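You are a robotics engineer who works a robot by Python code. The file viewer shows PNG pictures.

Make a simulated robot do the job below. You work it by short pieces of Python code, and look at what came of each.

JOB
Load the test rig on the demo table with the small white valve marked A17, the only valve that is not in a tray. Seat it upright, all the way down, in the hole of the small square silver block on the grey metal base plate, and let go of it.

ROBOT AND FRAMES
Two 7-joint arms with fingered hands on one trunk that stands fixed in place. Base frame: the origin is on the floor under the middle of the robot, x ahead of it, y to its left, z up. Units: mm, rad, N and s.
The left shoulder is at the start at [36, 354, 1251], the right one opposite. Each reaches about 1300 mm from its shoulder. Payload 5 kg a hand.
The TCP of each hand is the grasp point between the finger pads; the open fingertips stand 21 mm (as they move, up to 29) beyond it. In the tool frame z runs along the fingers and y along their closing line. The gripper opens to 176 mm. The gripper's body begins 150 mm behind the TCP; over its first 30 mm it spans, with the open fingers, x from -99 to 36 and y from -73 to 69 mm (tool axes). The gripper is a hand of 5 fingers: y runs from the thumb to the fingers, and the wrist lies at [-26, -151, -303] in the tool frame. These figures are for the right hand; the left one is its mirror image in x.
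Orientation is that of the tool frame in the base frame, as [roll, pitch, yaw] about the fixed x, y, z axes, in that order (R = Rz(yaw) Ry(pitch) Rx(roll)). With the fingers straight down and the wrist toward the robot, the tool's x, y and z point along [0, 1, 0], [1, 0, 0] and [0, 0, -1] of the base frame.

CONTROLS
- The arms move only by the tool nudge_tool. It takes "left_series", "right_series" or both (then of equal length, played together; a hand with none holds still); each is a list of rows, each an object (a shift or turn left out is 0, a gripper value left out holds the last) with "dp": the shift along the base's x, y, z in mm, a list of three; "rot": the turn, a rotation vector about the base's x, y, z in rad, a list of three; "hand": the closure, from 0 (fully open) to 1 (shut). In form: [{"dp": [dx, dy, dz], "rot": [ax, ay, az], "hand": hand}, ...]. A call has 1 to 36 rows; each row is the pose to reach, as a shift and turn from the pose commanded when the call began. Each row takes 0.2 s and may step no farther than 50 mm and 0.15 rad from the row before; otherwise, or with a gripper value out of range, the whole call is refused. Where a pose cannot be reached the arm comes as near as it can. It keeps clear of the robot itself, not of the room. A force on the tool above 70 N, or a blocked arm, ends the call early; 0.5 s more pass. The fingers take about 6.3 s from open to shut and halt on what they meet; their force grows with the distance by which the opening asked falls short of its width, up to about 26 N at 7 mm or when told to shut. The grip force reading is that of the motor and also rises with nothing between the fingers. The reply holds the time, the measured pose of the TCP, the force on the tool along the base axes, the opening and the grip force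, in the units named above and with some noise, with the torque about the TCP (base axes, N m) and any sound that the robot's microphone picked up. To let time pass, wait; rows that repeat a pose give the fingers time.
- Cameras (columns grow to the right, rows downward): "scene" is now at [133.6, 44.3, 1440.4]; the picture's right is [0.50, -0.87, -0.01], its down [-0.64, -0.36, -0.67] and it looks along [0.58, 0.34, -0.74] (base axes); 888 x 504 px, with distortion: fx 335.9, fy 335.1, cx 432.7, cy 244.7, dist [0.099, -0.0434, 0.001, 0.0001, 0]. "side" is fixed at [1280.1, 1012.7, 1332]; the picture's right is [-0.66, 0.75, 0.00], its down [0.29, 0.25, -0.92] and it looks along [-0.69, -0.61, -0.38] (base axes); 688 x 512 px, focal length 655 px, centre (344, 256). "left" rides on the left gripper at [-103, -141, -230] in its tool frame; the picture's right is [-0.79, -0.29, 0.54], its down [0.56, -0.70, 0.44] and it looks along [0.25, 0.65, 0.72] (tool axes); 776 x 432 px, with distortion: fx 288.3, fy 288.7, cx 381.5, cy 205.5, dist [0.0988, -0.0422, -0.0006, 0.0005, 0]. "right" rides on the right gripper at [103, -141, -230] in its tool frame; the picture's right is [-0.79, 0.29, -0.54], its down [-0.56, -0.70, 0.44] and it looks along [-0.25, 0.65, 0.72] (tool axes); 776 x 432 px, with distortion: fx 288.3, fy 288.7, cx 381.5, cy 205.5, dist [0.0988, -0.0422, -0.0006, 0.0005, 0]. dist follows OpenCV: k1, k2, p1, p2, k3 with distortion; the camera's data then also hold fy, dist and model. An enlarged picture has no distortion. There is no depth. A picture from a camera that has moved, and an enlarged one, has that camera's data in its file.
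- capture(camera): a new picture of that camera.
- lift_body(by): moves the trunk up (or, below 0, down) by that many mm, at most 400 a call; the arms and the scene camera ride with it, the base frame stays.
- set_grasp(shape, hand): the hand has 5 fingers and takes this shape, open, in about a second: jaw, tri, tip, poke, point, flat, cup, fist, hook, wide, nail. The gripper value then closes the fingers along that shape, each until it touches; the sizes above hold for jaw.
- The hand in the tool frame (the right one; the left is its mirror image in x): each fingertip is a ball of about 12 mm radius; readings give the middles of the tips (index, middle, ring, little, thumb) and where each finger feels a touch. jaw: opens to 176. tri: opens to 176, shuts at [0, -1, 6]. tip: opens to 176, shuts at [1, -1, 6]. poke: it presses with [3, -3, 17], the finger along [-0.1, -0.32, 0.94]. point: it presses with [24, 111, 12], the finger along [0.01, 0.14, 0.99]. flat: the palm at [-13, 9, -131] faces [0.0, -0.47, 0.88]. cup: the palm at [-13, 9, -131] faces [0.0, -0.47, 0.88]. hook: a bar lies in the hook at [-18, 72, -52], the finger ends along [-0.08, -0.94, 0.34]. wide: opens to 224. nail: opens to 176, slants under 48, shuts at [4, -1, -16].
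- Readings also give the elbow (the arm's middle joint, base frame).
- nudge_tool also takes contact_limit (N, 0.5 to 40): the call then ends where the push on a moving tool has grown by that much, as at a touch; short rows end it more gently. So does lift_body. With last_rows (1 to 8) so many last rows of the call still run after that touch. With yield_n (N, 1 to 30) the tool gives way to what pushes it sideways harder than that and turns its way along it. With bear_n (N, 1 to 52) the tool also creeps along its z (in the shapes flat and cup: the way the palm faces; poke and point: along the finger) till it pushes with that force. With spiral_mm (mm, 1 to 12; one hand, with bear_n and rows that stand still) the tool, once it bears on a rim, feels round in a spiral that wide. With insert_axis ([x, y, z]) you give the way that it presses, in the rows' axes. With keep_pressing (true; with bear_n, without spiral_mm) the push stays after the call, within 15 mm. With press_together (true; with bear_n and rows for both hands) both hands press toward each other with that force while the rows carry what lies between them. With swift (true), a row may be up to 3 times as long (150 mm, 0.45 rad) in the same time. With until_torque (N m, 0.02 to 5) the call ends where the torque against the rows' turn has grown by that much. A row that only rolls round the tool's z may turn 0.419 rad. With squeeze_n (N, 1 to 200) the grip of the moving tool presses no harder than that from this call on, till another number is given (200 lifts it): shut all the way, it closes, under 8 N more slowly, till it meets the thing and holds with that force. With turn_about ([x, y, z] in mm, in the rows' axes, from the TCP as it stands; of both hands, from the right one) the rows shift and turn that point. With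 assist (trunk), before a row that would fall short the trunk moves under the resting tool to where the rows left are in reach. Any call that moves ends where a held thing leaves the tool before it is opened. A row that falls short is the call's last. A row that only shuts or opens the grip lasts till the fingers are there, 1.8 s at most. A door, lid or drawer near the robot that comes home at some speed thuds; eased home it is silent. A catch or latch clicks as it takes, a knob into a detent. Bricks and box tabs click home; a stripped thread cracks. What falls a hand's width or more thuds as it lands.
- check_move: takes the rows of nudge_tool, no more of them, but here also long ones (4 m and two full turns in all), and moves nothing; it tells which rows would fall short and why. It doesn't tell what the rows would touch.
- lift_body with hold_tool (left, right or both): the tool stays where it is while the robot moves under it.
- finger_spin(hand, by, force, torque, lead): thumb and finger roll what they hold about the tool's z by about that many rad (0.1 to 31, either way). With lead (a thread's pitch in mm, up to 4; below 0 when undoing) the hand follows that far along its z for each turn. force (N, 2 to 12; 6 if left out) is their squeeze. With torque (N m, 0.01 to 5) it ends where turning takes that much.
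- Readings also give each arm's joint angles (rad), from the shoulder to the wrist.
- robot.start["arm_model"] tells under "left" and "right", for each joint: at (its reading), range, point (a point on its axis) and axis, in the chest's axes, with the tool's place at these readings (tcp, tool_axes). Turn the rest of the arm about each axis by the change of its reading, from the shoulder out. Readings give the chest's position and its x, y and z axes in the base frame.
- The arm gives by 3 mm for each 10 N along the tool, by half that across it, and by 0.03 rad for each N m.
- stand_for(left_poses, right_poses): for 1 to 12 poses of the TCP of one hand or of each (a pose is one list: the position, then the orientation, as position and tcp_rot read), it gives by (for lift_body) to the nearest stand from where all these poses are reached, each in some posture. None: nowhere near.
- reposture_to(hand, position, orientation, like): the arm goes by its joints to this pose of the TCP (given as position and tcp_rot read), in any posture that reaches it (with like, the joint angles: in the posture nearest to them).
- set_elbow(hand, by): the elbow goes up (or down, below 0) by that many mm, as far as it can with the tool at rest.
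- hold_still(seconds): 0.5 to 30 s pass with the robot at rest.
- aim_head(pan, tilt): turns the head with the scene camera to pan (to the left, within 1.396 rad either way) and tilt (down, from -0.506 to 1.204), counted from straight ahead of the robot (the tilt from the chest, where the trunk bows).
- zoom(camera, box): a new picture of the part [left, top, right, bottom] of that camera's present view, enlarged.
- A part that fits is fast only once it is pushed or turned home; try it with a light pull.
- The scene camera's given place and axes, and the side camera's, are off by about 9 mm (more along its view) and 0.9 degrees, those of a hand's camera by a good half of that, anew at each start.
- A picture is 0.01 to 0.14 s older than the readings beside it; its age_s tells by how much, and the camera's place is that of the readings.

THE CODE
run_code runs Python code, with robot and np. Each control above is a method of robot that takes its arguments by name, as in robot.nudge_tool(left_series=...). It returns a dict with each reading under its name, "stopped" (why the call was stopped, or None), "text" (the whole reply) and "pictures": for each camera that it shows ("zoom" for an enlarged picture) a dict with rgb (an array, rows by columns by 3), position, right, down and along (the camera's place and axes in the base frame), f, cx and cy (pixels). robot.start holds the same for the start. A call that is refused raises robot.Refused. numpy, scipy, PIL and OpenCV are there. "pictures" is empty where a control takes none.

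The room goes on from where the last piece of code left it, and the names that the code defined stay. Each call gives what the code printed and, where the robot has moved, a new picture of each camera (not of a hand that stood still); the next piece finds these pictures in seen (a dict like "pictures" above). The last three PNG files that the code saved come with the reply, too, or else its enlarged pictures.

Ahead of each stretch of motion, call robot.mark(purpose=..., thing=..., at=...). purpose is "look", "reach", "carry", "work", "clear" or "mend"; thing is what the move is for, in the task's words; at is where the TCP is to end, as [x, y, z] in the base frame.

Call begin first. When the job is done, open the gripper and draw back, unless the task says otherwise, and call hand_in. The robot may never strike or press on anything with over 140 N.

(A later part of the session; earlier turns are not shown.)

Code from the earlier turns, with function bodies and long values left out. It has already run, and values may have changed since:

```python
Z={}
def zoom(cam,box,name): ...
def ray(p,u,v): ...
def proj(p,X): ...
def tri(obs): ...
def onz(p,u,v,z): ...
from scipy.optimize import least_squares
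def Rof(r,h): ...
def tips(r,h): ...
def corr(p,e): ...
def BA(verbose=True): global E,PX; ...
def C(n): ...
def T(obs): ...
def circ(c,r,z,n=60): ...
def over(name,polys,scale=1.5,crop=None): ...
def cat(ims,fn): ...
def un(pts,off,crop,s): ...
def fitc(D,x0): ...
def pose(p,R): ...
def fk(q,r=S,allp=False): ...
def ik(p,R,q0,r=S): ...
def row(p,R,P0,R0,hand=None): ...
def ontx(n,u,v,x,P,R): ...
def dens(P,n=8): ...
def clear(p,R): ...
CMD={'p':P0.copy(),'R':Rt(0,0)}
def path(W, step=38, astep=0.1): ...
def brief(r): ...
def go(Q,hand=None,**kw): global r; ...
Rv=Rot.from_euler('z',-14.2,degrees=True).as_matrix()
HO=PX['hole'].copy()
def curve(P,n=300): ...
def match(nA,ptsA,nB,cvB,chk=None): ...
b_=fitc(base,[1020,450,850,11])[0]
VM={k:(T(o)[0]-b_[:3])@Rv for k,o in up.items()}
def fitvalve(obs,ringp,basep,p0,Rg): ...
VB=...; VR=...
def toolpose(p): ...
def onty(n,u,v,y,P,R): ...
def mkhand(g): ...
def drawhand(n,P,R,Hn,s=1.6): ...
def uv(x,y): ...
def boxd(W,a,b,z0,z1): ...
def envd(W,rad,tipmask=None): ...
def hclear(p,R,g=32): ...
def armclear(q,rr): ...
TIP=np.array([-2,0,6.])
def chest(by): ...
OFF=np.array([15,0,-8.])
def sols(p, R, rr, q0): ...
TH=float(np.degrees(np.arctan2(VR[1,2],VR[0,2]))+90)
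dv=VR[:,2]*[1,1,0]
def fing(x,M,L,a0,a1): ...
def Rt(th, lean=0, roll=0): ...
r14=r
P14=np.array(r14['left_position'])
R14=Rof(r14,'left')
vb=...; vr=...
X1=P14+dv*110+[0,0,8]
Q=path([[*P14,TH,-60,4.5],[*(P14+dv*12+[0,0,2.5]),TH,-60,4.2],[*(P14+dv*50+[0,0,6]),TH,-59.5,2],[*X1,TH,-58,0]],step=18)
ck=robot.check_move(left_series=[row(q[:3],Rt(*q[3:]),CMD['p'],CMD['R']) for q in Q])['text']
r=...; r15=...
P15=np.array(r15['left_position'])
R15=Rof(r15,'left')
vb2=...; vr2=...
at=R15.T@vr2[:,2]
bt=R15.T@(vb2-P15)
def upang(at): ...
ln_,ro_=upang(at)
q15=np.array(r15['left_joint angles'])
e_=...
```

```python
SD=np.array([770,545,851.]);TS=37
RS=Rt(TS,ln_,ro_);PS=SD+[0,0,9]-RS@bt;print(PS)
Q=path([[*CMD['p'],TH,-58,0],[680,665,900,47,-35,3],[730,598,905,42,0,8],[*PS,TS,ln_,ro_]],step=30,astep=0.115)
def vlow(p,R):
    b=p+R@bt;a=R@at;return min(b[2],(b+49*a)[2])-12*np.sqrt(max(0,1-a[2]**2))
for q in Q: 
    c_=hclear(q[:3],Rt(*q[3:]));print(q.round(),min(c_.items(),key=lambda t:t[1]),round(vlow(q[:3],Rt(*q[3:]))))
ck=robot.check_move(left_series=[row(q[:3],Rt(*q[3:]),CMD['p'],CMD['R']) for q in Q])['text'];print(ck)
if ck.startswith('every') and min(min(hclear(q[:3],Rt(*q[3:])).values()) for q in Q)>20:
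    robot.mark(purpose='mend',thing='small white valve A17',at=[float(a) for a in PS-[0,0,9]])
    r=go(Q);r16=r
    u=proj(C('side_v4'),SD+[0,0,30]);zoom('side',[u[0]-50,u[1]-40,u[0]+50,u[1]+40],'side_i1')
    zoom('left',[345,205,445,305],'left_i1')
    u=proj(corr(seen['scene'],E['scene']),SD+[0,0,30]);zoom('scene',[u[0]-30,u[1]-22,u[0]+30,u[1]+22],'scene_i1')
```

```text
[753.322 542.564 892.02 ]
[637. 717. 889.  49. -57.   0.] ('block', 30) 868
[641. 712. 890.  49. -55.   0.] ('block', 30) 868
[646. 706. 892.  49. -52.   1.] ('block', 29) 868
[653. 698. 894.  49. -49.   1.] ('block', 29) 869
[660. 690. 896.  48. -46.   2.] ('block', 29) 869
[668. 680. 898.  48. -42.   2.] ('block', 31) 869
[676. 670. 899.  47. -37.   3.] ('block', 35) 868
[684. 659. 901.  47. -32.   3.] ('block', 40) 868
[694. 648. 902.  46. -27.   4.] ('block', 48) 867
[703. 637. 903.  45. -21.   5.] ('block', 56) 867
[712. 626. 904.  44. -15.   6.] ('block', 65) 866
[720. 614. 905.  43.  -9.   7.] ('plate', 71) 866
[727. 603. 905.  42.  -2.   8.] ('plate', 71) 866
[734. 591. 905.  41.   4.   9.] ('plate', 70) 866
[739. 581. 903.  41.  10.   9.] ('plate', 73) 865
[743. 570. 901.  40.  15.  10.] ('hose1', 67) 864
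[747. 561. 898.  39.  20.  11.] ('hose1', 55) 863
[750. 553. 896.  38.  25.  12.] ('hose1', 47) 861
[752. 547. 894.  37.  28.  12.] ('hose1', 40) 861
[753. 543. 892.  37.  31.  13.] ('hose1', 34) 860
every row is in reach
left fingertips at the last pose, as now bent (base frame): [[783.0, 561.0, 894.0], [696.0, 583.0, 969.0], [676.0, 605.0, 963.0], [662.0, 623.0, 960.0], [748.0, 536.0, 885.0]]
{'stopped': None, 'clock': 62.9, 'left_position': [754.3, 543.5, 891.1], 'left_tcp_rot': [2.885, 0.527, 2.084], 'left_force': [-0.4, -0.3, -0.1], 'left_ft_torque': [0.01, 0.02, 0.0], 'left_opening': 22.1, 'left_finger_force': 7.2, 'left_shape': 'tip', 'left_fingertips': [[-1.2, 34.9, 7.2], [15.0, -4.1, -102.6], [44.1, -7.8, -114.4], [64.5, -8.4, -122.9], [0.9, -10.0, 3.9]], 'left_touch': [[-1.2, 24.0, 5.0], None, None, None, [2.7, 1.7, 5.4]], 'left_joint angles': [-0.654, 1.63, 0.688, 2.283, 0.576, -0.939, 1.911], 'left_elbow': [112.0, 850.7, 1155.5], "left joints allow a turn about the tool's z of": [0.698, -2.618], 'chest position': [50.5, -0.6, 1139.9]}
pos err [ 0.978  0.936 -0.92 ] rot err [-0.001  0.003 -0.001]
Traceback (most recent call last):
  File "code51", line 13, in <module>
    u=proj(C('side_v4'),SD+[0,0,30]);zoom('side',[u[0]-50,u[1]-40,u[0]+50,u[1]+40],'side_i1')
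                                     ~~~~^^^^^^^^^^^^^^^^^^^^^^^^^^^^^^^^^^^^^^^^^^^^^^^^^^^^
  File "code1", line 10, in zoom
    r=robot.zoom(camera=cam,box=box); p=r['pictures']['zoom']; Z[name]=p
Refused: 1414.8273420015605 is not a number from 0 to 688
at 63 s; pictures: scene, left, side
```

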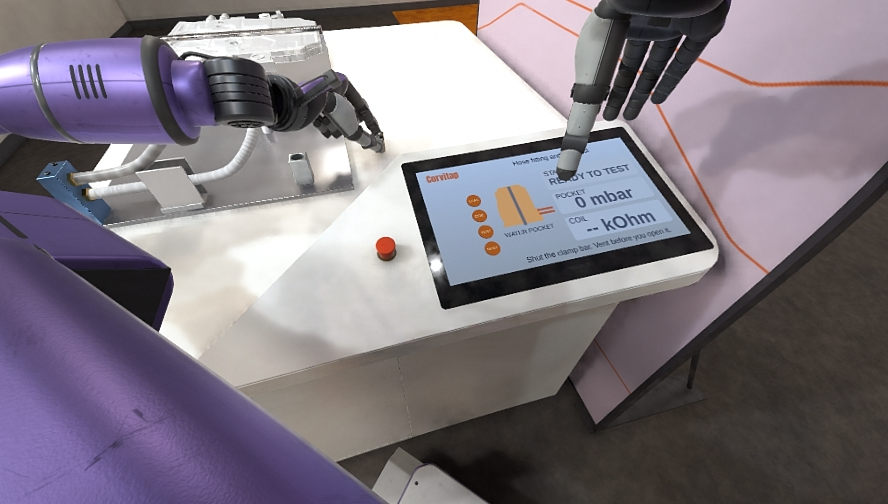

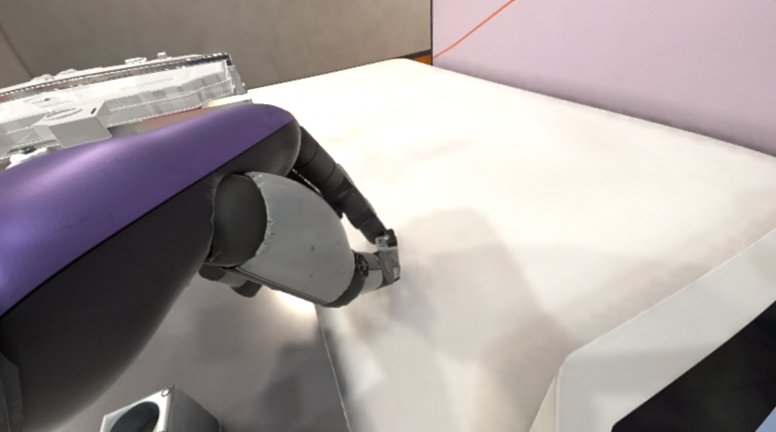

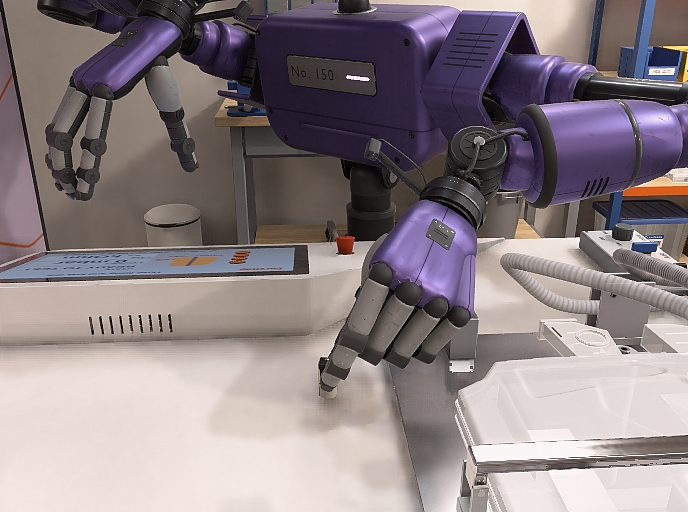

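```python
zoom('side',[285,340,375,420],'side_i1');zoom('left',[362,215,412,265],'left_i1');zoom('scene',[355,125,405,165],'scene_i1');
print(proj(corr(Z['right_v4'],E['right']),SD+[0,0,30]))
```

```text
side_i1 (512, 688, 3) {'position': array([1280.1, 1012.7, 1332. ]), 'right': array([-0.663,  0.748,  0.   ]), 'down': array([ 0.287,  0.254, -0.924]), 'along': array([-0.691, -0.613, -0.383]), 'f': 4190.8, 'cx': 433.6, 'cy': -537.6, 'age_s': 0.042}
left_i1 (436, 776, 3) {'position': array([ 583.1,  451.4, 1105.9]), 'right': array([ 0.361, -0.925, -0.116]), 'down': array([-0.579, -0.126, -0.805]), 'along': array([ 0.731,  0.358, -0.581]), 'f': 2531.1, 'cx': 339.6, 'cy': -83.5, 'age_s': 0.04}
scene_i1 (505, 888, 3) {'position': array([ 160.4,   44.2, 1327.6]), 'right': array([ 0.497, -0.868, -0.007]), 'down': array([-0.643, -0.363, -0.674]), 'along': array([ 0.583,  0.34 , -0.738]), 'f': 4287.6, 'cx': 1109.9, 'cy': 1515.1, 'age_s': 0.036}
[-1016.576   322.387]
at 63 s; pictures: side_i1.png, left_i1.png, scene_i1.png
```

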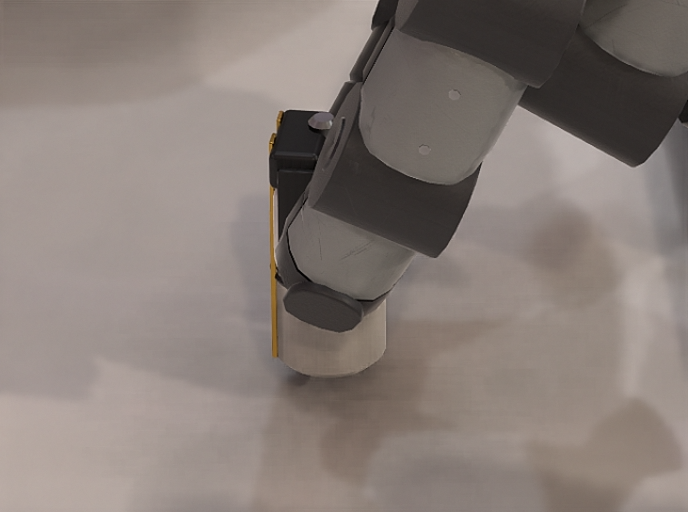

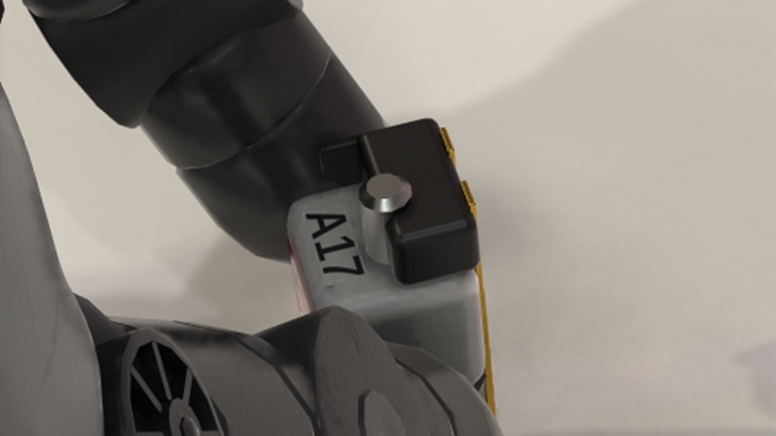

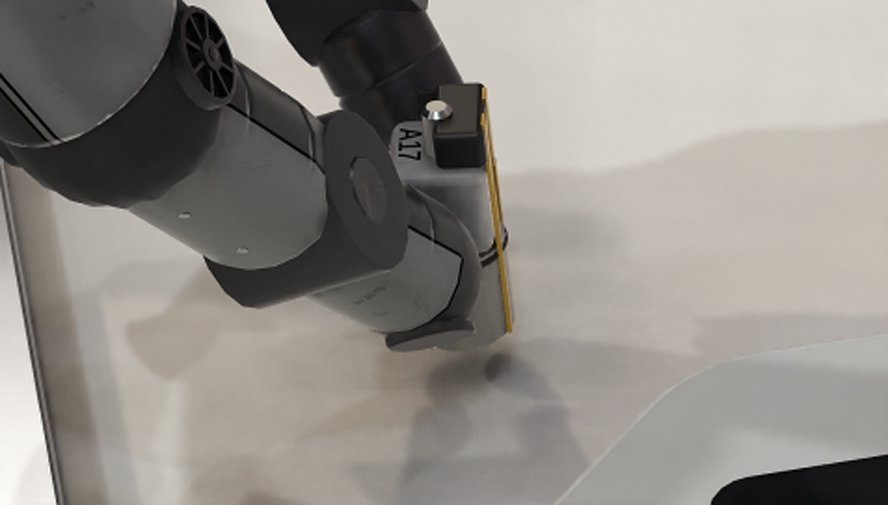

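```python
print([proj(C('side_valve'),b_[:3]+Rv@np.array([9.7,4.6,z])) for z in (0,1,2)])
VM['b1bot']=np.array([9.7,4.6,0.7]);VM['b2bot']=np.array([9.7,-4.7,0.7])
P16=np.array(r16['left_position']);R16=Rof(r16,'left')
vb3,vr3,e_=fitvalve([('pin','left_i1',384,186),('plate','left_i1',319,148),('blade1','left_i1',446,141),('blade2','left_i1',467,194),('pin','side_i1',320,119),('blade1','side_i1',271,139),('blade2','side_i1',279,116),('b1bot','side_i1',275,353),('pin','scene_i1',436,107),('blade1','scene_i1',484,92),('blade2','scene_i1',484,121),('b2bot','scene_i1',510,328)],
[],[('side_i1',300,372),('side_i1',330,377),('side_i1',365,369),('side_i1',384,351)],P16+R16@bt,R16@R15.T@vr2)
print(vb3,vr3,e_);at=R16.T@vr3[:,2];bt=R16.T@(vb3-P16);print(at,bt,upang(at),np.degrees(np.arctan2(vr3[1,1],vr3[0,1])))
print('touch in valve frame',(P16+np.array([r16['left_touch'][0],r16['left_touch'][4]])@R16.T-vb3)@vr3,(tips(r16,'left')[[0,4]]-vb3)@vr3)
```

```text
[array([324.861, 401.403]), array([323.977, 396.68 ]), array([323.092, 391.952])]
[772.357 544.317 858.961] [[ 0.566  0.824 -0.023]
 [-0.824  0.566 -0.027]
 [-0.01   0.034  0.999]] 0.33122668725923193
[-0.513  0.185 -0.838] [ 9.117  7.513 34.929] [31.507 10.686] 34.472578754783775
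touch in valve frame [[ -7.302  10.155  33.423]
 [ -9.464 -11.43   26.952]] [[ -6.642  21.251  33.601]
 [ -8.187 -23.291  26.963]]
at 63 s; pictures: none, as the robot has not moved
```

```python
ln_,ro_=upang(at);RS=Rt(TS,ln_,ro_)
pS=CMD['p']+CMD['R']@bt-RS@bt
r=go([[*(pS-[0,0,d]),TS,ln_,ro_] for d in (2.5,5,6.5,7.5,8.5,9.5,10.5,11.5)],contact_limit=2);r17=r
zoom('side',[285,340,375,420],'side_i2');zoom('scene',[355,125,405,165],'scene_i2');
```

```text
clock: 64.9
left_position: [754.0, 544.5, 883.8]
left_tcp_rot: [2.918, 0.54, 2.101]
left_force: [0.4, -0.1, 3.2]
left_ft_torque: [0.05, 0.0, 0.01]
left_opening: 21.2
left_finger_force: 7.3
left_shape: tip
left_fingertips: [[-1.2, 34.9, 7.2], [15.0, -4.1, -102.6], [44.1, -7.8, -114.4], [64.5, -8.4, -122.9], [0.7, -9.4, 4.9]]
left_touch: [[-0.6, 23.9, 4.9], -, -, -, [2.6, 1.6, 6.2]]
left_joint angles: [-0.654, 1.628, 0.681, 2.265, 0.606, -0.918, 1.904]
left_elbow: [112.0, 850.7, 1155.5]
right_position: [722.8, 85.6, 1047.6]
right_tcp_rot: [-3.141, 0.002, 1.571]
right_force: [-0.5, 0.3, 0.0]
right_ft_torque: [0.0, -0.01, -0.02]
right_opening: 175.3
right_finger_force: 0.0
right_shape: jaw
right_fingertips: [[11.9, 99.6, 6.9], [-18.8, 100.3, 7.0], [-48.0, 101.3, -0.1], [-75.2, 97.9, -32.3], [0.0, -100.8, 3.6]]
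right_joint angles: [2.084, 0.166, -1.527, 1.717, -1.847, 1.607, -1.602]
right_elbow: [517.0, -400.4, 1322.7]
left joints allow a turn about the tool's z of: [0.698, -1.745]
trunk travel left (down, up): [-299.0, 502.0]
chest position: [50.2, -0.6, 1140.0]
chest axes: [[0.9888, 0.0, -0.1495], [0.0, 1.0, -0.0001], [0.1495, 0.0001, 0.9888]]
head pan, tilt: [0.52, 0.819]
stopped in row 7 (left hand): the force on the tool changed by as much as was asked; the commanded pose now lies on the row's line, as far along as the tool got
pos err [-0.166  0.985  2.805] rot err [ 0.002 -0.005  0.001]
side_i2 (512, 688, 3) {'position': array([1280.1, 1012.7, 1332. ]), 'right': array([-0.663,  0.748,  0.   ]), 'down': array([ 0.287,  0.254, -0.924]), 'along': array([-0.691, -0.613, -0.383]), 'f': 4190.8, 'cx': 433.6, 'cy': -537.6, 'age_s': 0.034}
scene_i2 (505, 888, 3) {'position': array([ 160.1,   44.2, 1327.6]), 'right': array([ 0.497, -0.868, -0.007]), 'down': array([-0.643, -0.363, -0.674]), 'along': array([ 0.583,  0.34 , -0.738]), 'f': 4287.6, 'cx': 1109.9, 'cy': 1515.1, 'age_s': 0.028}
at 65 s; pictures: scene, left, side, side_i2.png, scene_i2.png
```

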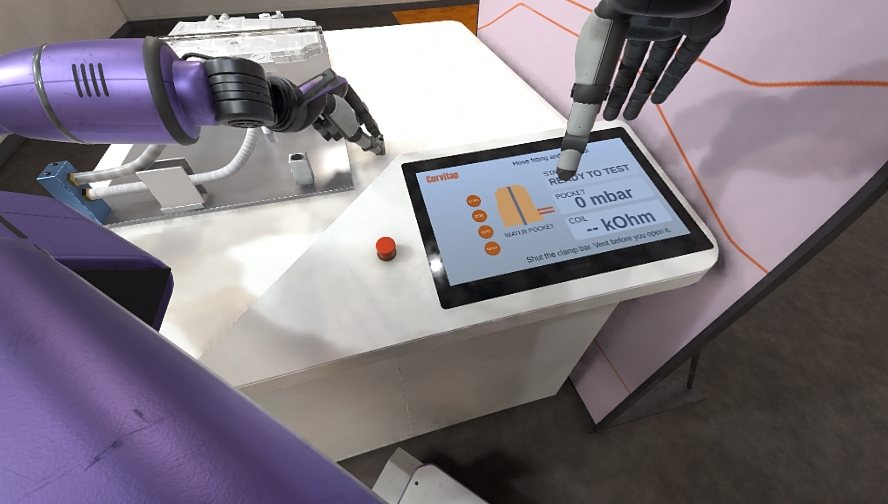

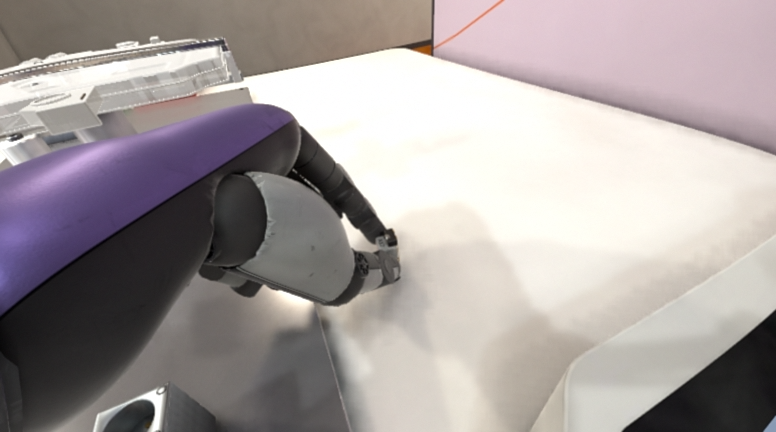

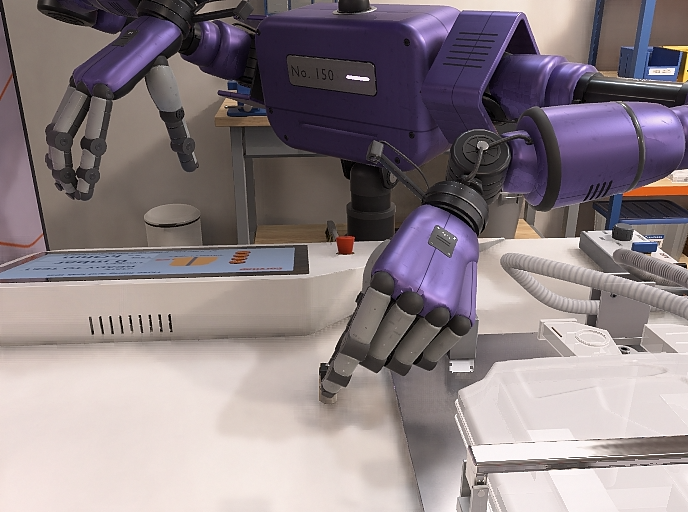

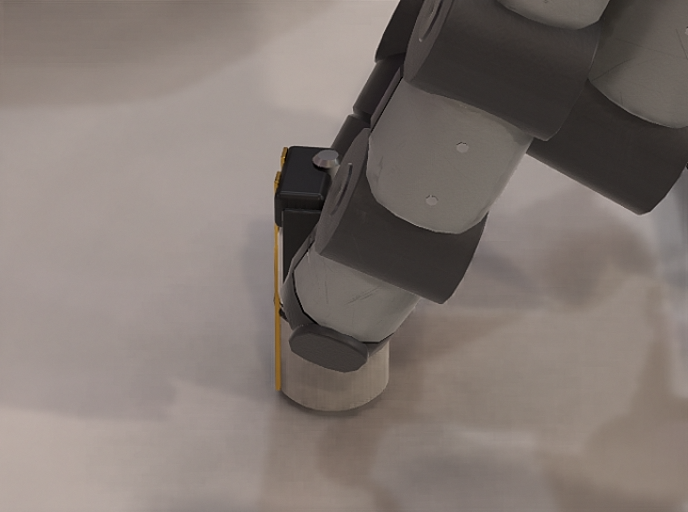

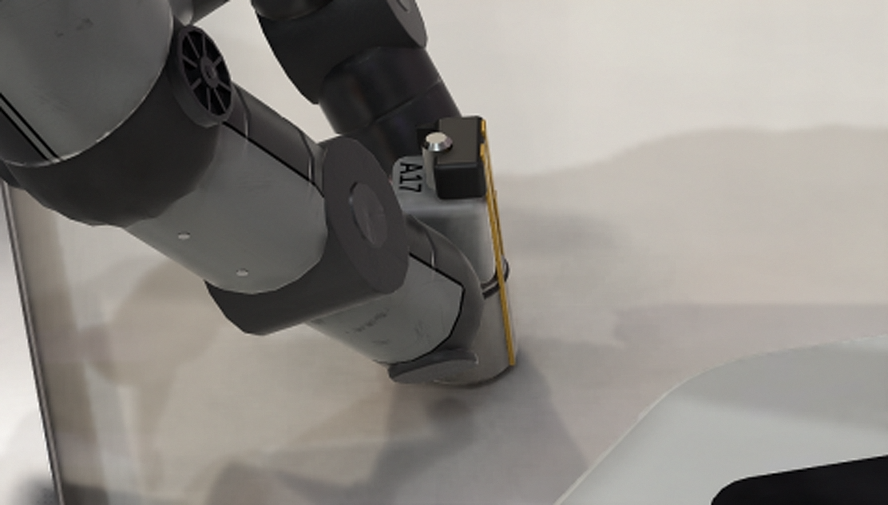

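```python
CMD['p']=np.array([pS[0],pS[1],883.6])
yh=np.array([np.cos(np.radians(TS)),np.sin(np.radians(TS)),0])
p0=CMD['p'].copy()
r=go([[*(p0+yh*d+[0,0,0.4]),TS,ln_,ro_] for d in (0,1,3,5,7,9,11,12)],hand=0.66);r18=r
zoom('side',[285,340,375,420],'side_j1');zoom('left',[345,215,435,305],'left_j1');zoom('scene',[355,125,405,165],'scene_j1');
```

```text
{'stopped': None, 'clock': 67.7, 'left_position': [765.3, 551.4, 882.6], 'left_tcp_rot': [2.924, 0.541, 2.103], 'left_force': [0.3, 0.1, 0.2], 'left_ft_torque': [-0.02, 0.05, -0.01], 'left_opening': 59.6, 'left_finger_force': 0.1, 'left_shape': 'tip', 'left_fingertips': [[0.1, 42.9, 6.7], [14.9, -6.9, -83.3], [42.5, -12.1, -96.5], [62.6, -14.6, -108.3], [0.1, -44.2, 5.0]], 'left_joint angles': [-0.654, 1.642, 0.677, 2.236, 0.621, -0.892, 1.895], 'left_elbow': [115.6, 851.0, 1160.0], "left joints allow a turn about the tool's z of": [0.698, -2.618], 'chest position': [50.4, -0.6, 1139.9]}
pos err [ 1.551  0.663 -1.4  ] rot err [-0.002 -0.001 -0.001]
side_j1 (512, 688, 3) {'position': array([1280.1, 1012.7, 1332. ]), 'right': array([-0.663,  0.748,  0.   ]), 'down': array([ 0.287,  0.254, -0.924]), 'along': array([-0.691, -0.613, -0.383]), 'f': 4190.8, 'cx': 433.6, 'cy': -537.6, 'age_s': 0.038}
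left_j1 (436, 776, 3) {'position': array([ 597.8,  465.6, 1105.2]), 'right': array([ 0.357, -0.929, -0.098]), 'down': array([-0.597, -0.147, -0.789]), 'along': array([ 0.718,  0.34 , -0.607]), 'f': 1415.0, 'cx': 346.7, 'cy': -46.7, 'age_s': 0.036}
scene_j1 (505, 888, 3) {'position': array([ 160.3,   44.3, 1327.6]), 'right': array([ 0.497, -0.868, -0.007]), 'down': array([-0.643, -0.363, -0.674]), 'along': array([ 0.583,  0.34 , -0.738]), 'f': 4287.6, 'cx': 1109.9, 'cy': 1515.1, 'age_s': 0.032}
at 68 s; pictures: scene, left, side, side_j1.png, left_j1.png, scene_j1.png
```

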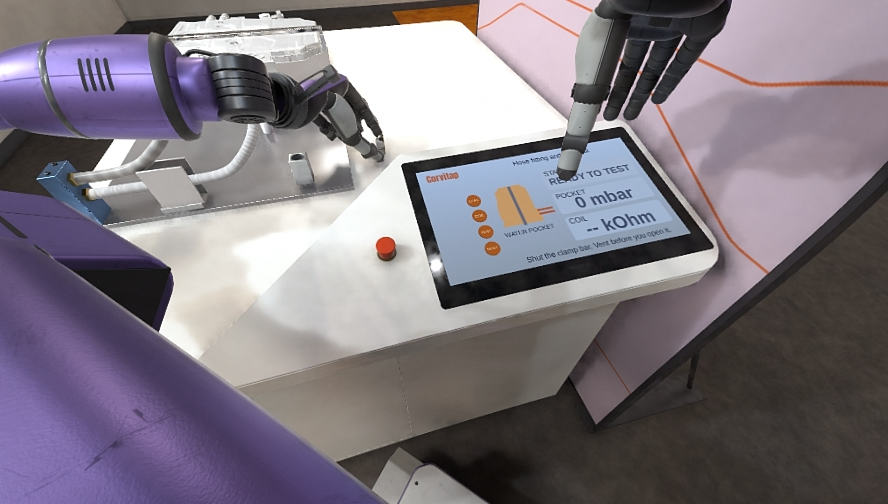

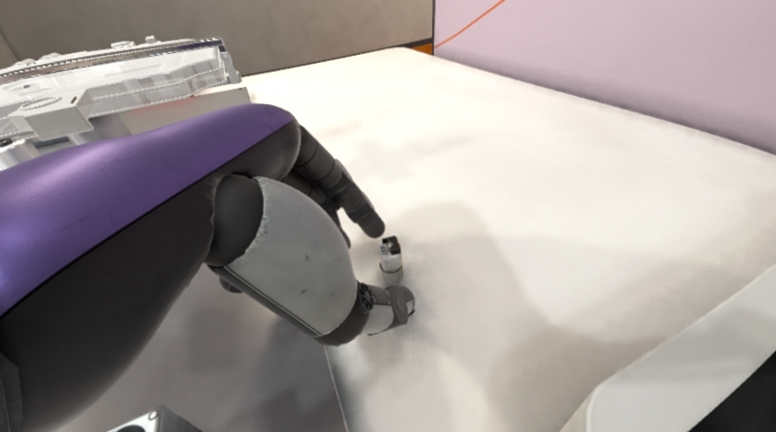

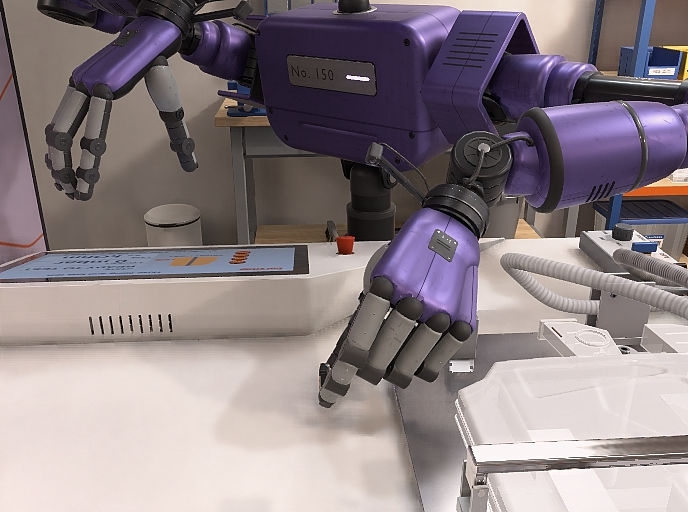

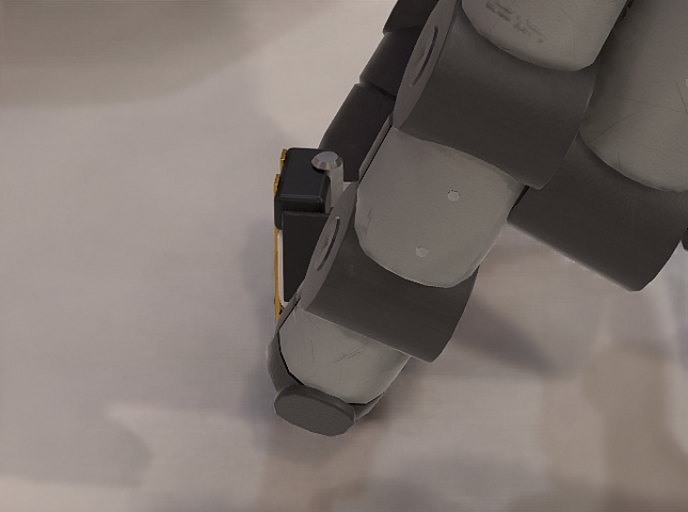

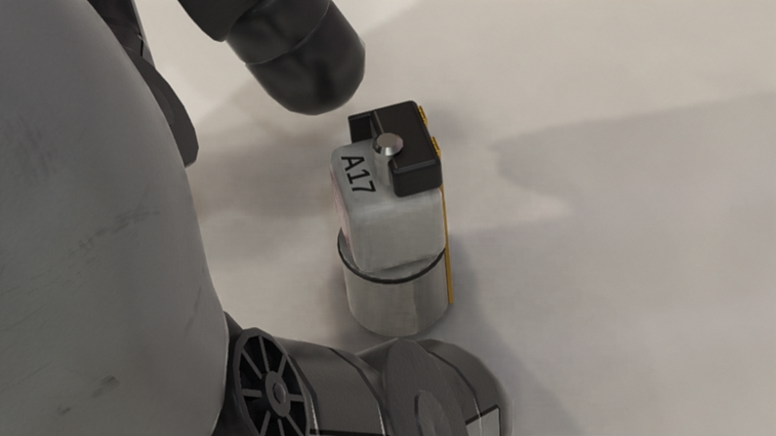

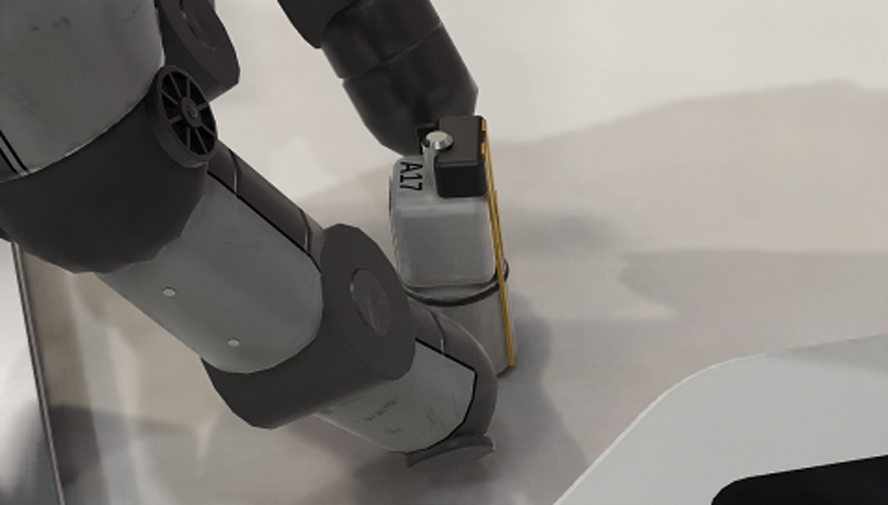

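```python
vb4,vr4,e_=fitvalve([('pin','left_j1',388,140),('plate','left_j1',349,117),('blade1','left_j1',421,113),('blade2','left_j1',436,144),('b2bot','left_j1',450,299),('pin','side_j1',326,157),('blade1','side_j1',277,180),('blade2','side_j1',283,155),('pin','scene_j1',438,137),('blade1','scene_j1',485,124),('blade2','scene_j1',485,152),('b2bot','scene_j1',511,362)],
[('left_j1',342,255),('left_j1',365,277),('left_j1',400,281),('left_j1',432,266)],[('left_j1',360,324),('left_j1',395,337),('left_j1',430,327)],vb3-[0,0,8],vr3)
TV=float(np.degrees(np.arctan2(vr4[1,1],vr4[0,1])));print(vb4,vr4[:,2],e_,TV)
for th in (10,15,20,25,30,35): print(th,[min(hclear(HO+[0,0,16+dz]-Rt(th,ln)@TIP,Rt(th,ln),30)['hose1'] for dz in (0,15,30,50)) for ln in (-20,-24,-28,-32)])
LN=-28;RG2=Rt(TV,LN,0);TIP2=np.array([-1.2,0,5.3])
cen0=CMD['p']+CMD['R']@TIP2;cen1=vb4+vr4[:,2]*32
n=14;Q=[]
for t in np.linspace(0,1,n+1)[1:]:
    s=0.35*t+0.65*(3*t*t-2*t**3);a=np.array([TS,ln_,ro_])*(1-s)+np.array([TV,LN,0])*s
    Q.append([*(cen0*(1-s)+cen1*s-Rt(*a)@TIP2),*a])
print(cen0,cen1,min(min(hclear(np.array(q[:3]),Rt(*q[3:])).values()) for q in Q))
ck=robot.check_move(left_series=[row(q[:3],Rt(*q[3:]),CMD['p'],CMD['R']) for q in Q])['text'];print(ck)
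if ck.startswith('every'):
    robot.mark(purpose='mend',thing='small white valve A17',at=[float(a) for a in Q[-1][:3]])
    r=go(Q,hand=list(np.interp(range(n),[0,3,9],[0.66,0.66,0.78])));r19=r
    zoom('side',[285,340,375,420],'side_k1');zoom('left',[345,215,435,305],'left_k1');zoom('scene',[355,125,405,165],'scene_k1');
```

```text
[773.801 545.395 851.386] [-0.016 -0.004  1.   ] 0.5828348332427307 32.9965264669551
10 [16, 19, 19, 19]
15 [14, 21, 21, 21]
20 [13, 20, 24, 24]
25 [12, 19, 26, 27]
30 [12, 18, 25, 29]
35 [10, 17, 24, 31]
[766.608 548.142 880.176] [773.292 545.255 883.375] 41
every row is in reach
left fingertips at the last pose, as now bent (base frame): [[808.0, 571.0, 883.0], [782.0, 519.0, 969.0], [768.0, 532.0, 995.0], [759.0, 541.0, 1014.0], [736.0, 523.0, 885.0]]
{'stopped': None, 'clock': 71.0, 'left_position': [773.6, 544.2, 889.5], 'left_tcp_rot': [-3.139, -0.49, 2.142], 'left_force': [0.5, 0.1, -0.6], 'left_ft_torque': [-0.04, -0.06, -0.03], 'left_opening': 38.9, 'left_finger_force': 0.0, 'left_shape': 'tip', 'left_fingertips': [[-1.4, 32.3, 7.1], [15.8, -7.1, -83.2], [42.5, -12.1, -96.5], [64.2, -13.9, -108.3], [0.3, -32.5, 5.1]], 'left_joint angles': [-0.785, 2.438, 0.763, 1.834, 1.265, -1.525, 1.429], 'left_elbow': [387.9, 657.6, 1358.4], "left joints allow a turn about the tool's z of": [2.443, -0.698], 'chest position': [51.3, 0.3, 1140.4]}
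pos err [-0.47   0.143  0.882] rot err [-0.     0.003 -0.003]
side_k1 (512, 688, 3) {'position': array([1280.1, 1012.7, 1332. ]), 'right': array([-0.663,  0.748,  0.   ]), 'down': array([ 0.287,  0.254, -0.924]), 'along': array([-0.691, -0.613, -0.383]), 'f': 4190.8, 'cx': 433.6, 'cy': -537.6, 'age_s': 0.035}
left_k1 (436, 776, 3) {'position': array([ 764.2,  301.5, 1044.4]), 'right': array([-0.003, -0.53 , -0.848]), 'down': array([-0.97 ,  0.206, -0.126]), 'along': array([ 0.241,  0.822, -0.515]), 'f': 1415.0, 'cx': 346.7, 'cy': -46.7, 'age_s': 0.033}
scene_k1 (505, 888, 3) {'position': array([ 160.6,   44.1, 1327. ]), 'right': array([ 0.497, -0.868, -0.007]), 'down': array([-0.643, -0.363, -0.674]), 'along': array([ 0.583,  0.34 , -0.738]), 'f': 4287.6, 'cx': 1109.9, 'cy': 1515.1, 'age_s': 0.029}
at 71 s; pictures: scene, left, side, side_k1.png, left_k1.png, scene_k1.png
```

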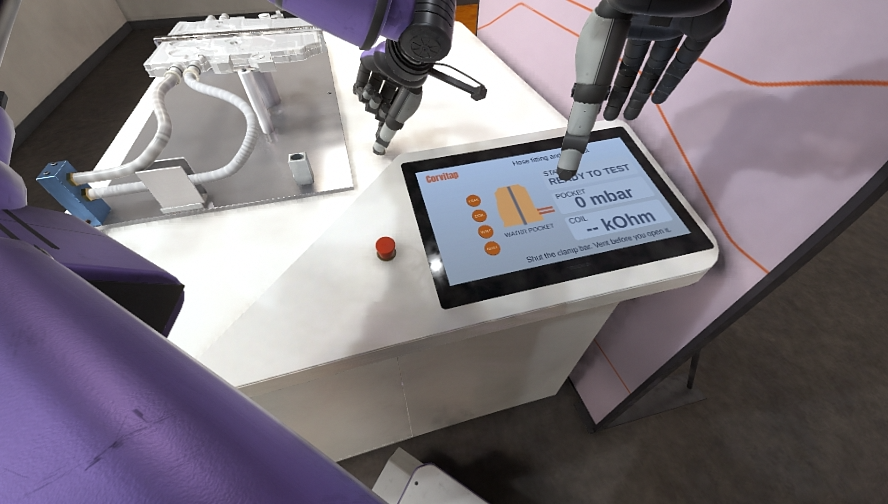

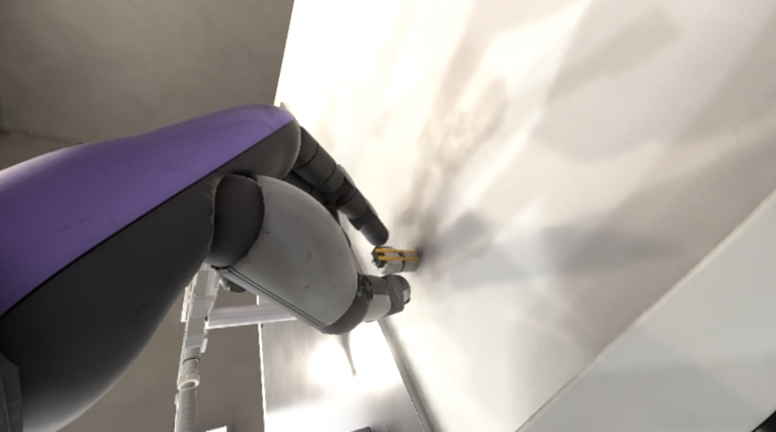

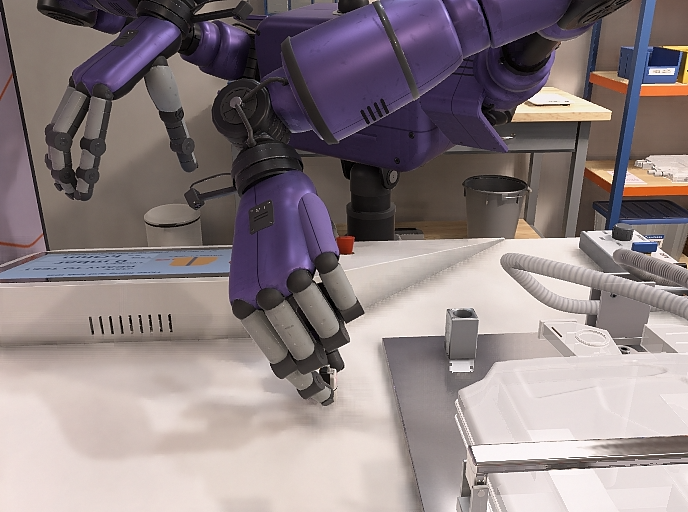

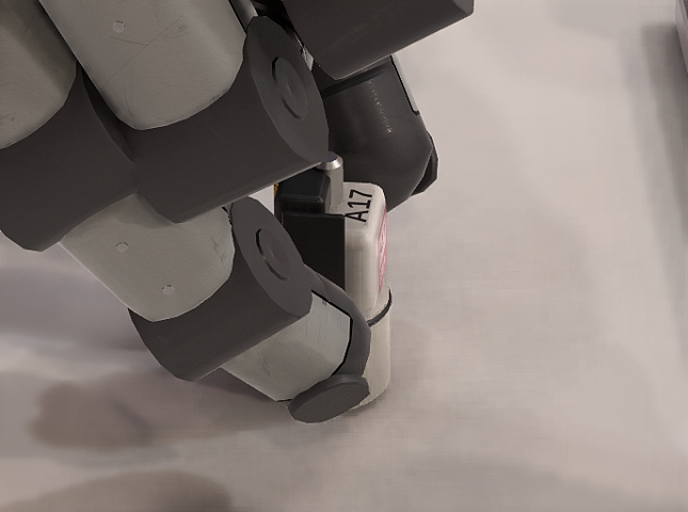

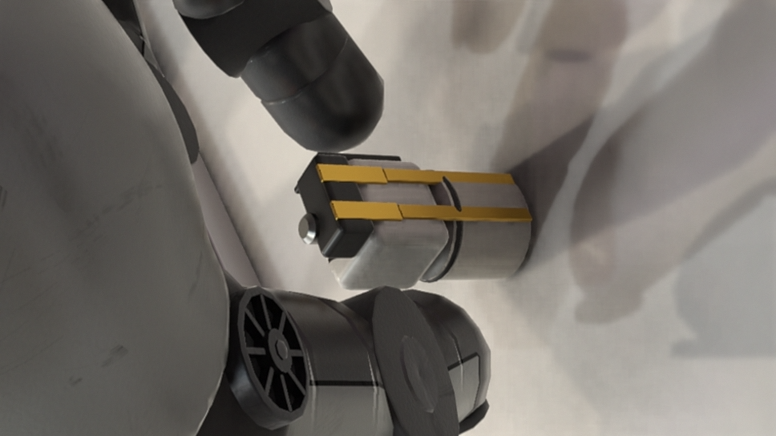

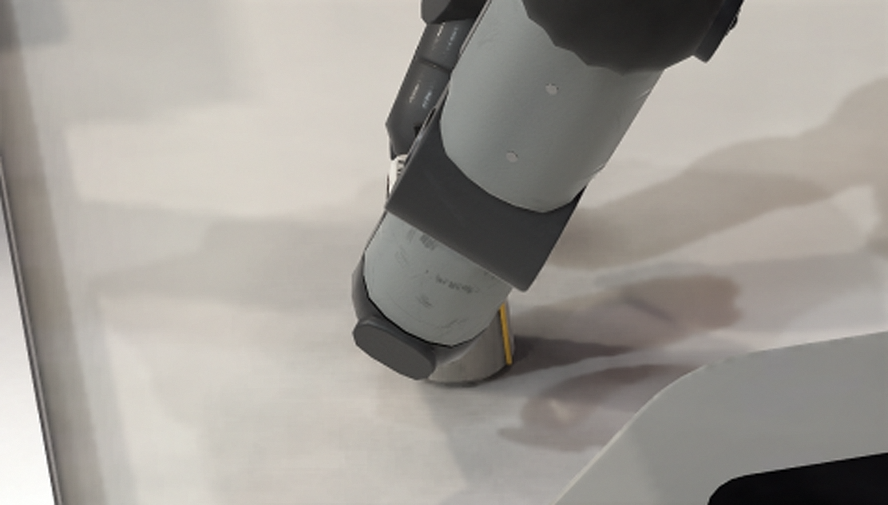

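```python
vb5,vr5,e_=fitvalve([('pin','left_k1',303,228),('blade1','left_k1',319,173),('blade2','left_k1',333,209),('b1bot','left_k1',512,179),('b2bot','left_k1',529,215),('pin','side_j1',326,157),('blade1','side_j1',277,180),('blade2','side_j1',283,155),('b1bot','side_i2',278,387),('b2bot','scene_k1',510,362)],
[('left_k1',440,275),('left_k1',456,250)],[('left_k1',515,273),('left_k1',528,250),('scene_k1',470,381)],vb4,vr4)
print(vb5,vr5[:,2],e_,np.degrees(np.arctan2(vr5[1,1],vr5[0,1])))
it=T([('left_k1',329,98),('side_k1',311,334)]);tt=T([('left_k1',428,357),('side_k1',378,156),('scene_k1',412,295)])
print(it[1],tt[1],(it[0]-vb5)@vr5,(tt[0]-vb5)@vr5,(tips(r19,'left')[[0,4]]-vb5)@vr5)
```

```text
[771.924 544.588 851.169] [-0.002  0.008  1.   ] 0.25246251357448596 34.61599649802855
1.006315875158212 2.3346783382409413 [-0.102 31.902 31.932] [ -4.233 -29.995  30.945] [[  0.429  33.38   31.44 ]
 [ -2.166 -31.36   33.95 ]]
at 71 s; pictures: none, as the robot has not moved
```

```python
TV=35.5
pG=CMD['p']+vr5@np.array([1.3,-0.4,-1.2])
r=go([[*pG,TV,LN,0]]*2,hand=[0.80,1.0],squeeze_n=7);r20=r
zoom('side',[285,340,375,420],'side_l1');zoom('left',[345,215,435,305],'left_l1');
```

```text
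{'stopped': None, 'clock': 73.0, 'left_position': [774.3, 543.9, 887.7], 'left_tcp_rot': [-3.137, -0.487, 2.185], 'left_force': [0.5, -0.2, 0.5], 'left_ft_torque': [0.0, 0.04, 0.01], 'left_opening': 18.9, 'left_finger_force': 6.7, 'left_shape': 'tip', 'left_fingertips': [[-3.4, 20.8, 6.8], [15.8, -7.0, -91.9], [43.4, -11.6, -104.3], [63.4, -13.2, -116.2], [0.1, -21.5, 5.1]], 'left_touch': [[-2.4, 10.7, 7.1], None, None, None, [0.4, -9.2, 5.7]], 'left_joint angles': [-0.794, 2.454, 0.766, 1.812, 1.286, -1.543, 1.456], 'left_elbow': [392.0, 650.5, 1358.9], "left joints allow a turn about the tool's z of": [2.443, -0.524], 'chest position': [51.4, 0.4, 1140.4]}
pos err [-0.182  1.15   0.27 ] rot err [-0.004  0.002 -0.003]
side_l1 (512, 688, 3) {'position': array([1280.1, 1012.7, 1332. ]), 'right': array([-0.663,  0.748,  0.   ]), 'down': array([ 0.287,  0.254, -0.924]), 'along': array([-0.691, -0.613, -0.383]), 'f': 4190.8, 'cx': 433.6, 'cy': -537.6, 'age_s': 0.021}
left_l1 (436, 776, 3) {'position': array([ 775.3,  300.3, 1043.7]), 'right': array([ 0.02 , -0.531, -0.847]), 'down': array([-0.978,  0.165, -0.127]), 'along': array([ 0.207,  0.831, -0.516]), 'f': 1415.0, 'cx': 346.7, 'cy': -46.7, 'age_s': 0.019}
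at 73 s; pictures: scene, left, side, side_l1.png, left_l1.png
```

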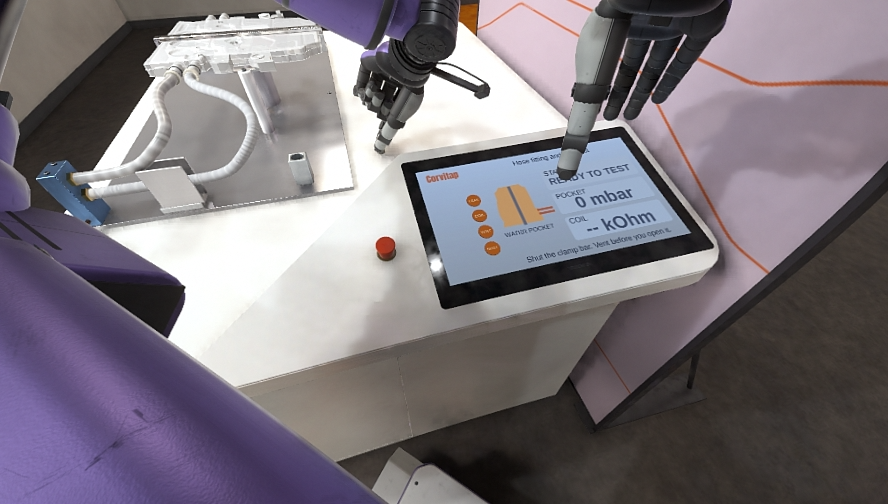

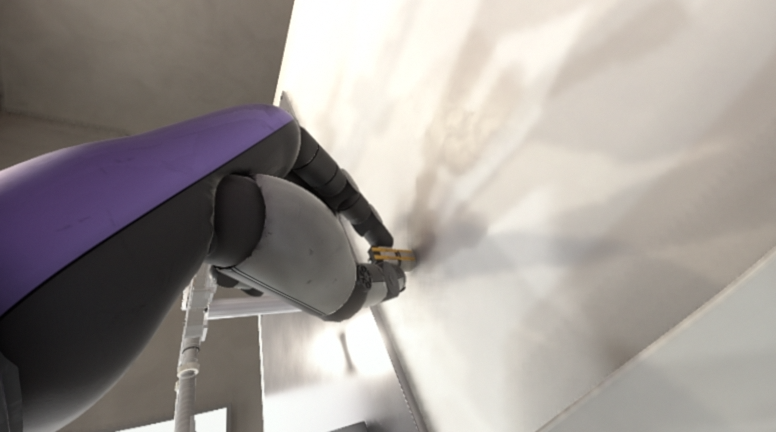

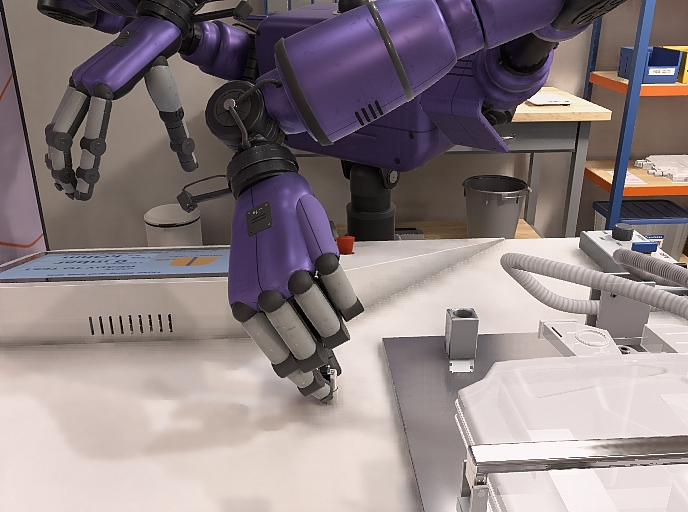

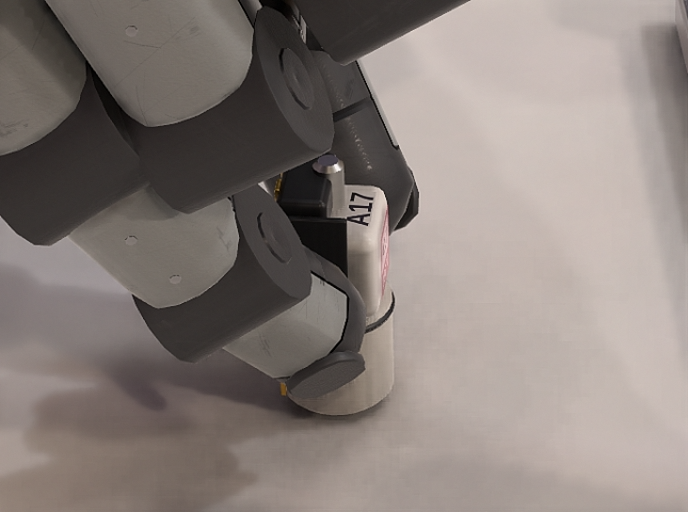

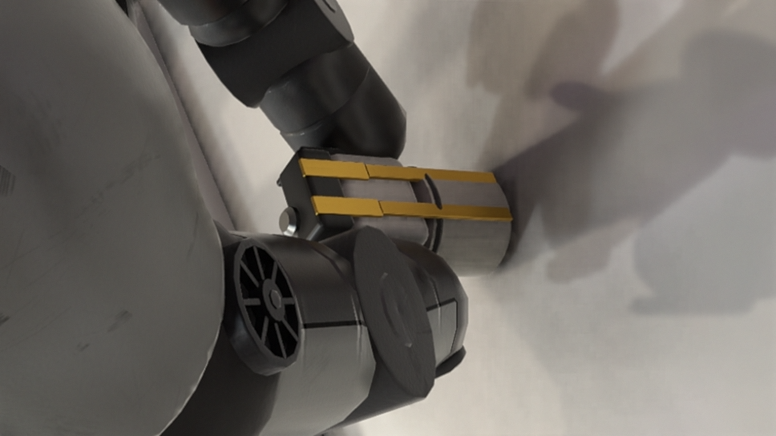

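```python
r=go([[*(pG+[0,0,d]),TV,LN,0] for d in (2,4)])
zoom('left',[345,215,435,305],'left_l2')
r=robot.hold_still(seconds=2);brief(r);r21=r
zoom('left',[345,215,435,305],'left_l3');zoom('side',[285,340,375,420],'side_l3');
```

```text
{'stopped': None, 'clock': 73.8, 'left_position': [774.0, 543.0, 892.5], 'left_tcp_rot': [-3.137, -0.487, 2.183], 'left_force': [-0.3, 0.1, -0.4], 'left_ft_torque': [-0.04, 0.0, -0.03], 'left_opening': 19.0, 'left_finger_force': 6.7, 'left_shape': 'tip', 'left_fingertips': [[-1.1, 21.5, 7.1], [15.2, -4.1, -103.4], [43.3, -9.3, -114.4], [65.2, -9.5, -122.8], [1.6, -20.6, 5.8]], 'left_touch': [[-2.7, 11.7, 6.7], None, None, None, [0.5, -9.9, 5.4]], 'left_joint angles': [-0.789, 2.454, 0.766, 1.81, 1.292, -1.545, 1.45], 'left_elbow': [390.9, 651.2, 1359.5], "left joints allow a turn about the tool's z of": [2.443, -0.524], 'chest position': [51.3, 0.4, 1140.5]}
pos err [-0.482  0.25   1.07 ] rot err [-0.004  0.002 -0.005]
left_l2 (436, 776, 3) {'position': array([ 775.1,  298.9, 1048.4]), 'right': array([ 0.021, -0.532, -0.847]), 'down': array([-0.978,  0.165, -0.127]), 'along': array([ 0.207,  0.831, -0.517]), 'f': 1415.0, 'cx': 346.7, 'cy': -46.7, 'age_s': 0.02}
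{'stopped': None, 'clock': 75.8, 'left_position': [773.9, 543.0, 892.1], 'left_tcp_rot': [-3.137, -0.487, 2.185], 'left_force': [0.7, 0.5, 0.0], 'left_mean force': [-0.16, 0.05, -0.21], 'left_ft_torque': [-0.03, 0.0, 0.04], 'left_opening': 18.9, 'left_finger_force': 7.2, 'left_shape': 'tip', 'left_fingertips': [[-1.1, 21.5, 7.1], [15.2, -4.1, -103.4], [44.0, -8.2, -115.7], [64.9, -10.4, -123.4], [4.1, -21.4, 4.5]], 'left_touch': [[-0.3, 10.6, 6.2], None, None, None, [2.9, -8.7, 5.1]], 'left_joint angles': [-0.791, 2.454, 0.766, 1.81, 1.292, -1.545, 1.45], 'left_elbow': [392.5, 651.4, 1358.1], 'chest position': [51.4, 0.4, 1140.4]}
left_l3 (436, 776, 3) {'position': array([ 775.1,  298.8, 1048. ]), 'right': array([ 0.02 , -0.531, -0.847]), 'down': array([-0.978,  0.165, -0.127]), 'along': array([ 0.207,  0.831, -0.516]), 'f': 1415.0, 'cx': 346.7, 'cy': -46.7, 'age_s': 0.022}
side_l3 (512, 688, 3) {'position': array([1280.1, 1012.7, 1332. ]), 'right': array([-0.663,  0.748,  0.   ]), 'down': array([ 0.287,  0.254, -0.924]), 'along': array([-0.691, -0.613, -0.383]), 'f': 4190.8, 'cx': 433.6, 'cy': -537.6, 'age_s': 0.024}
at 76 s; pictures: scene, left, side, left_l2.png, left_l3.png, side_l3.png
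```

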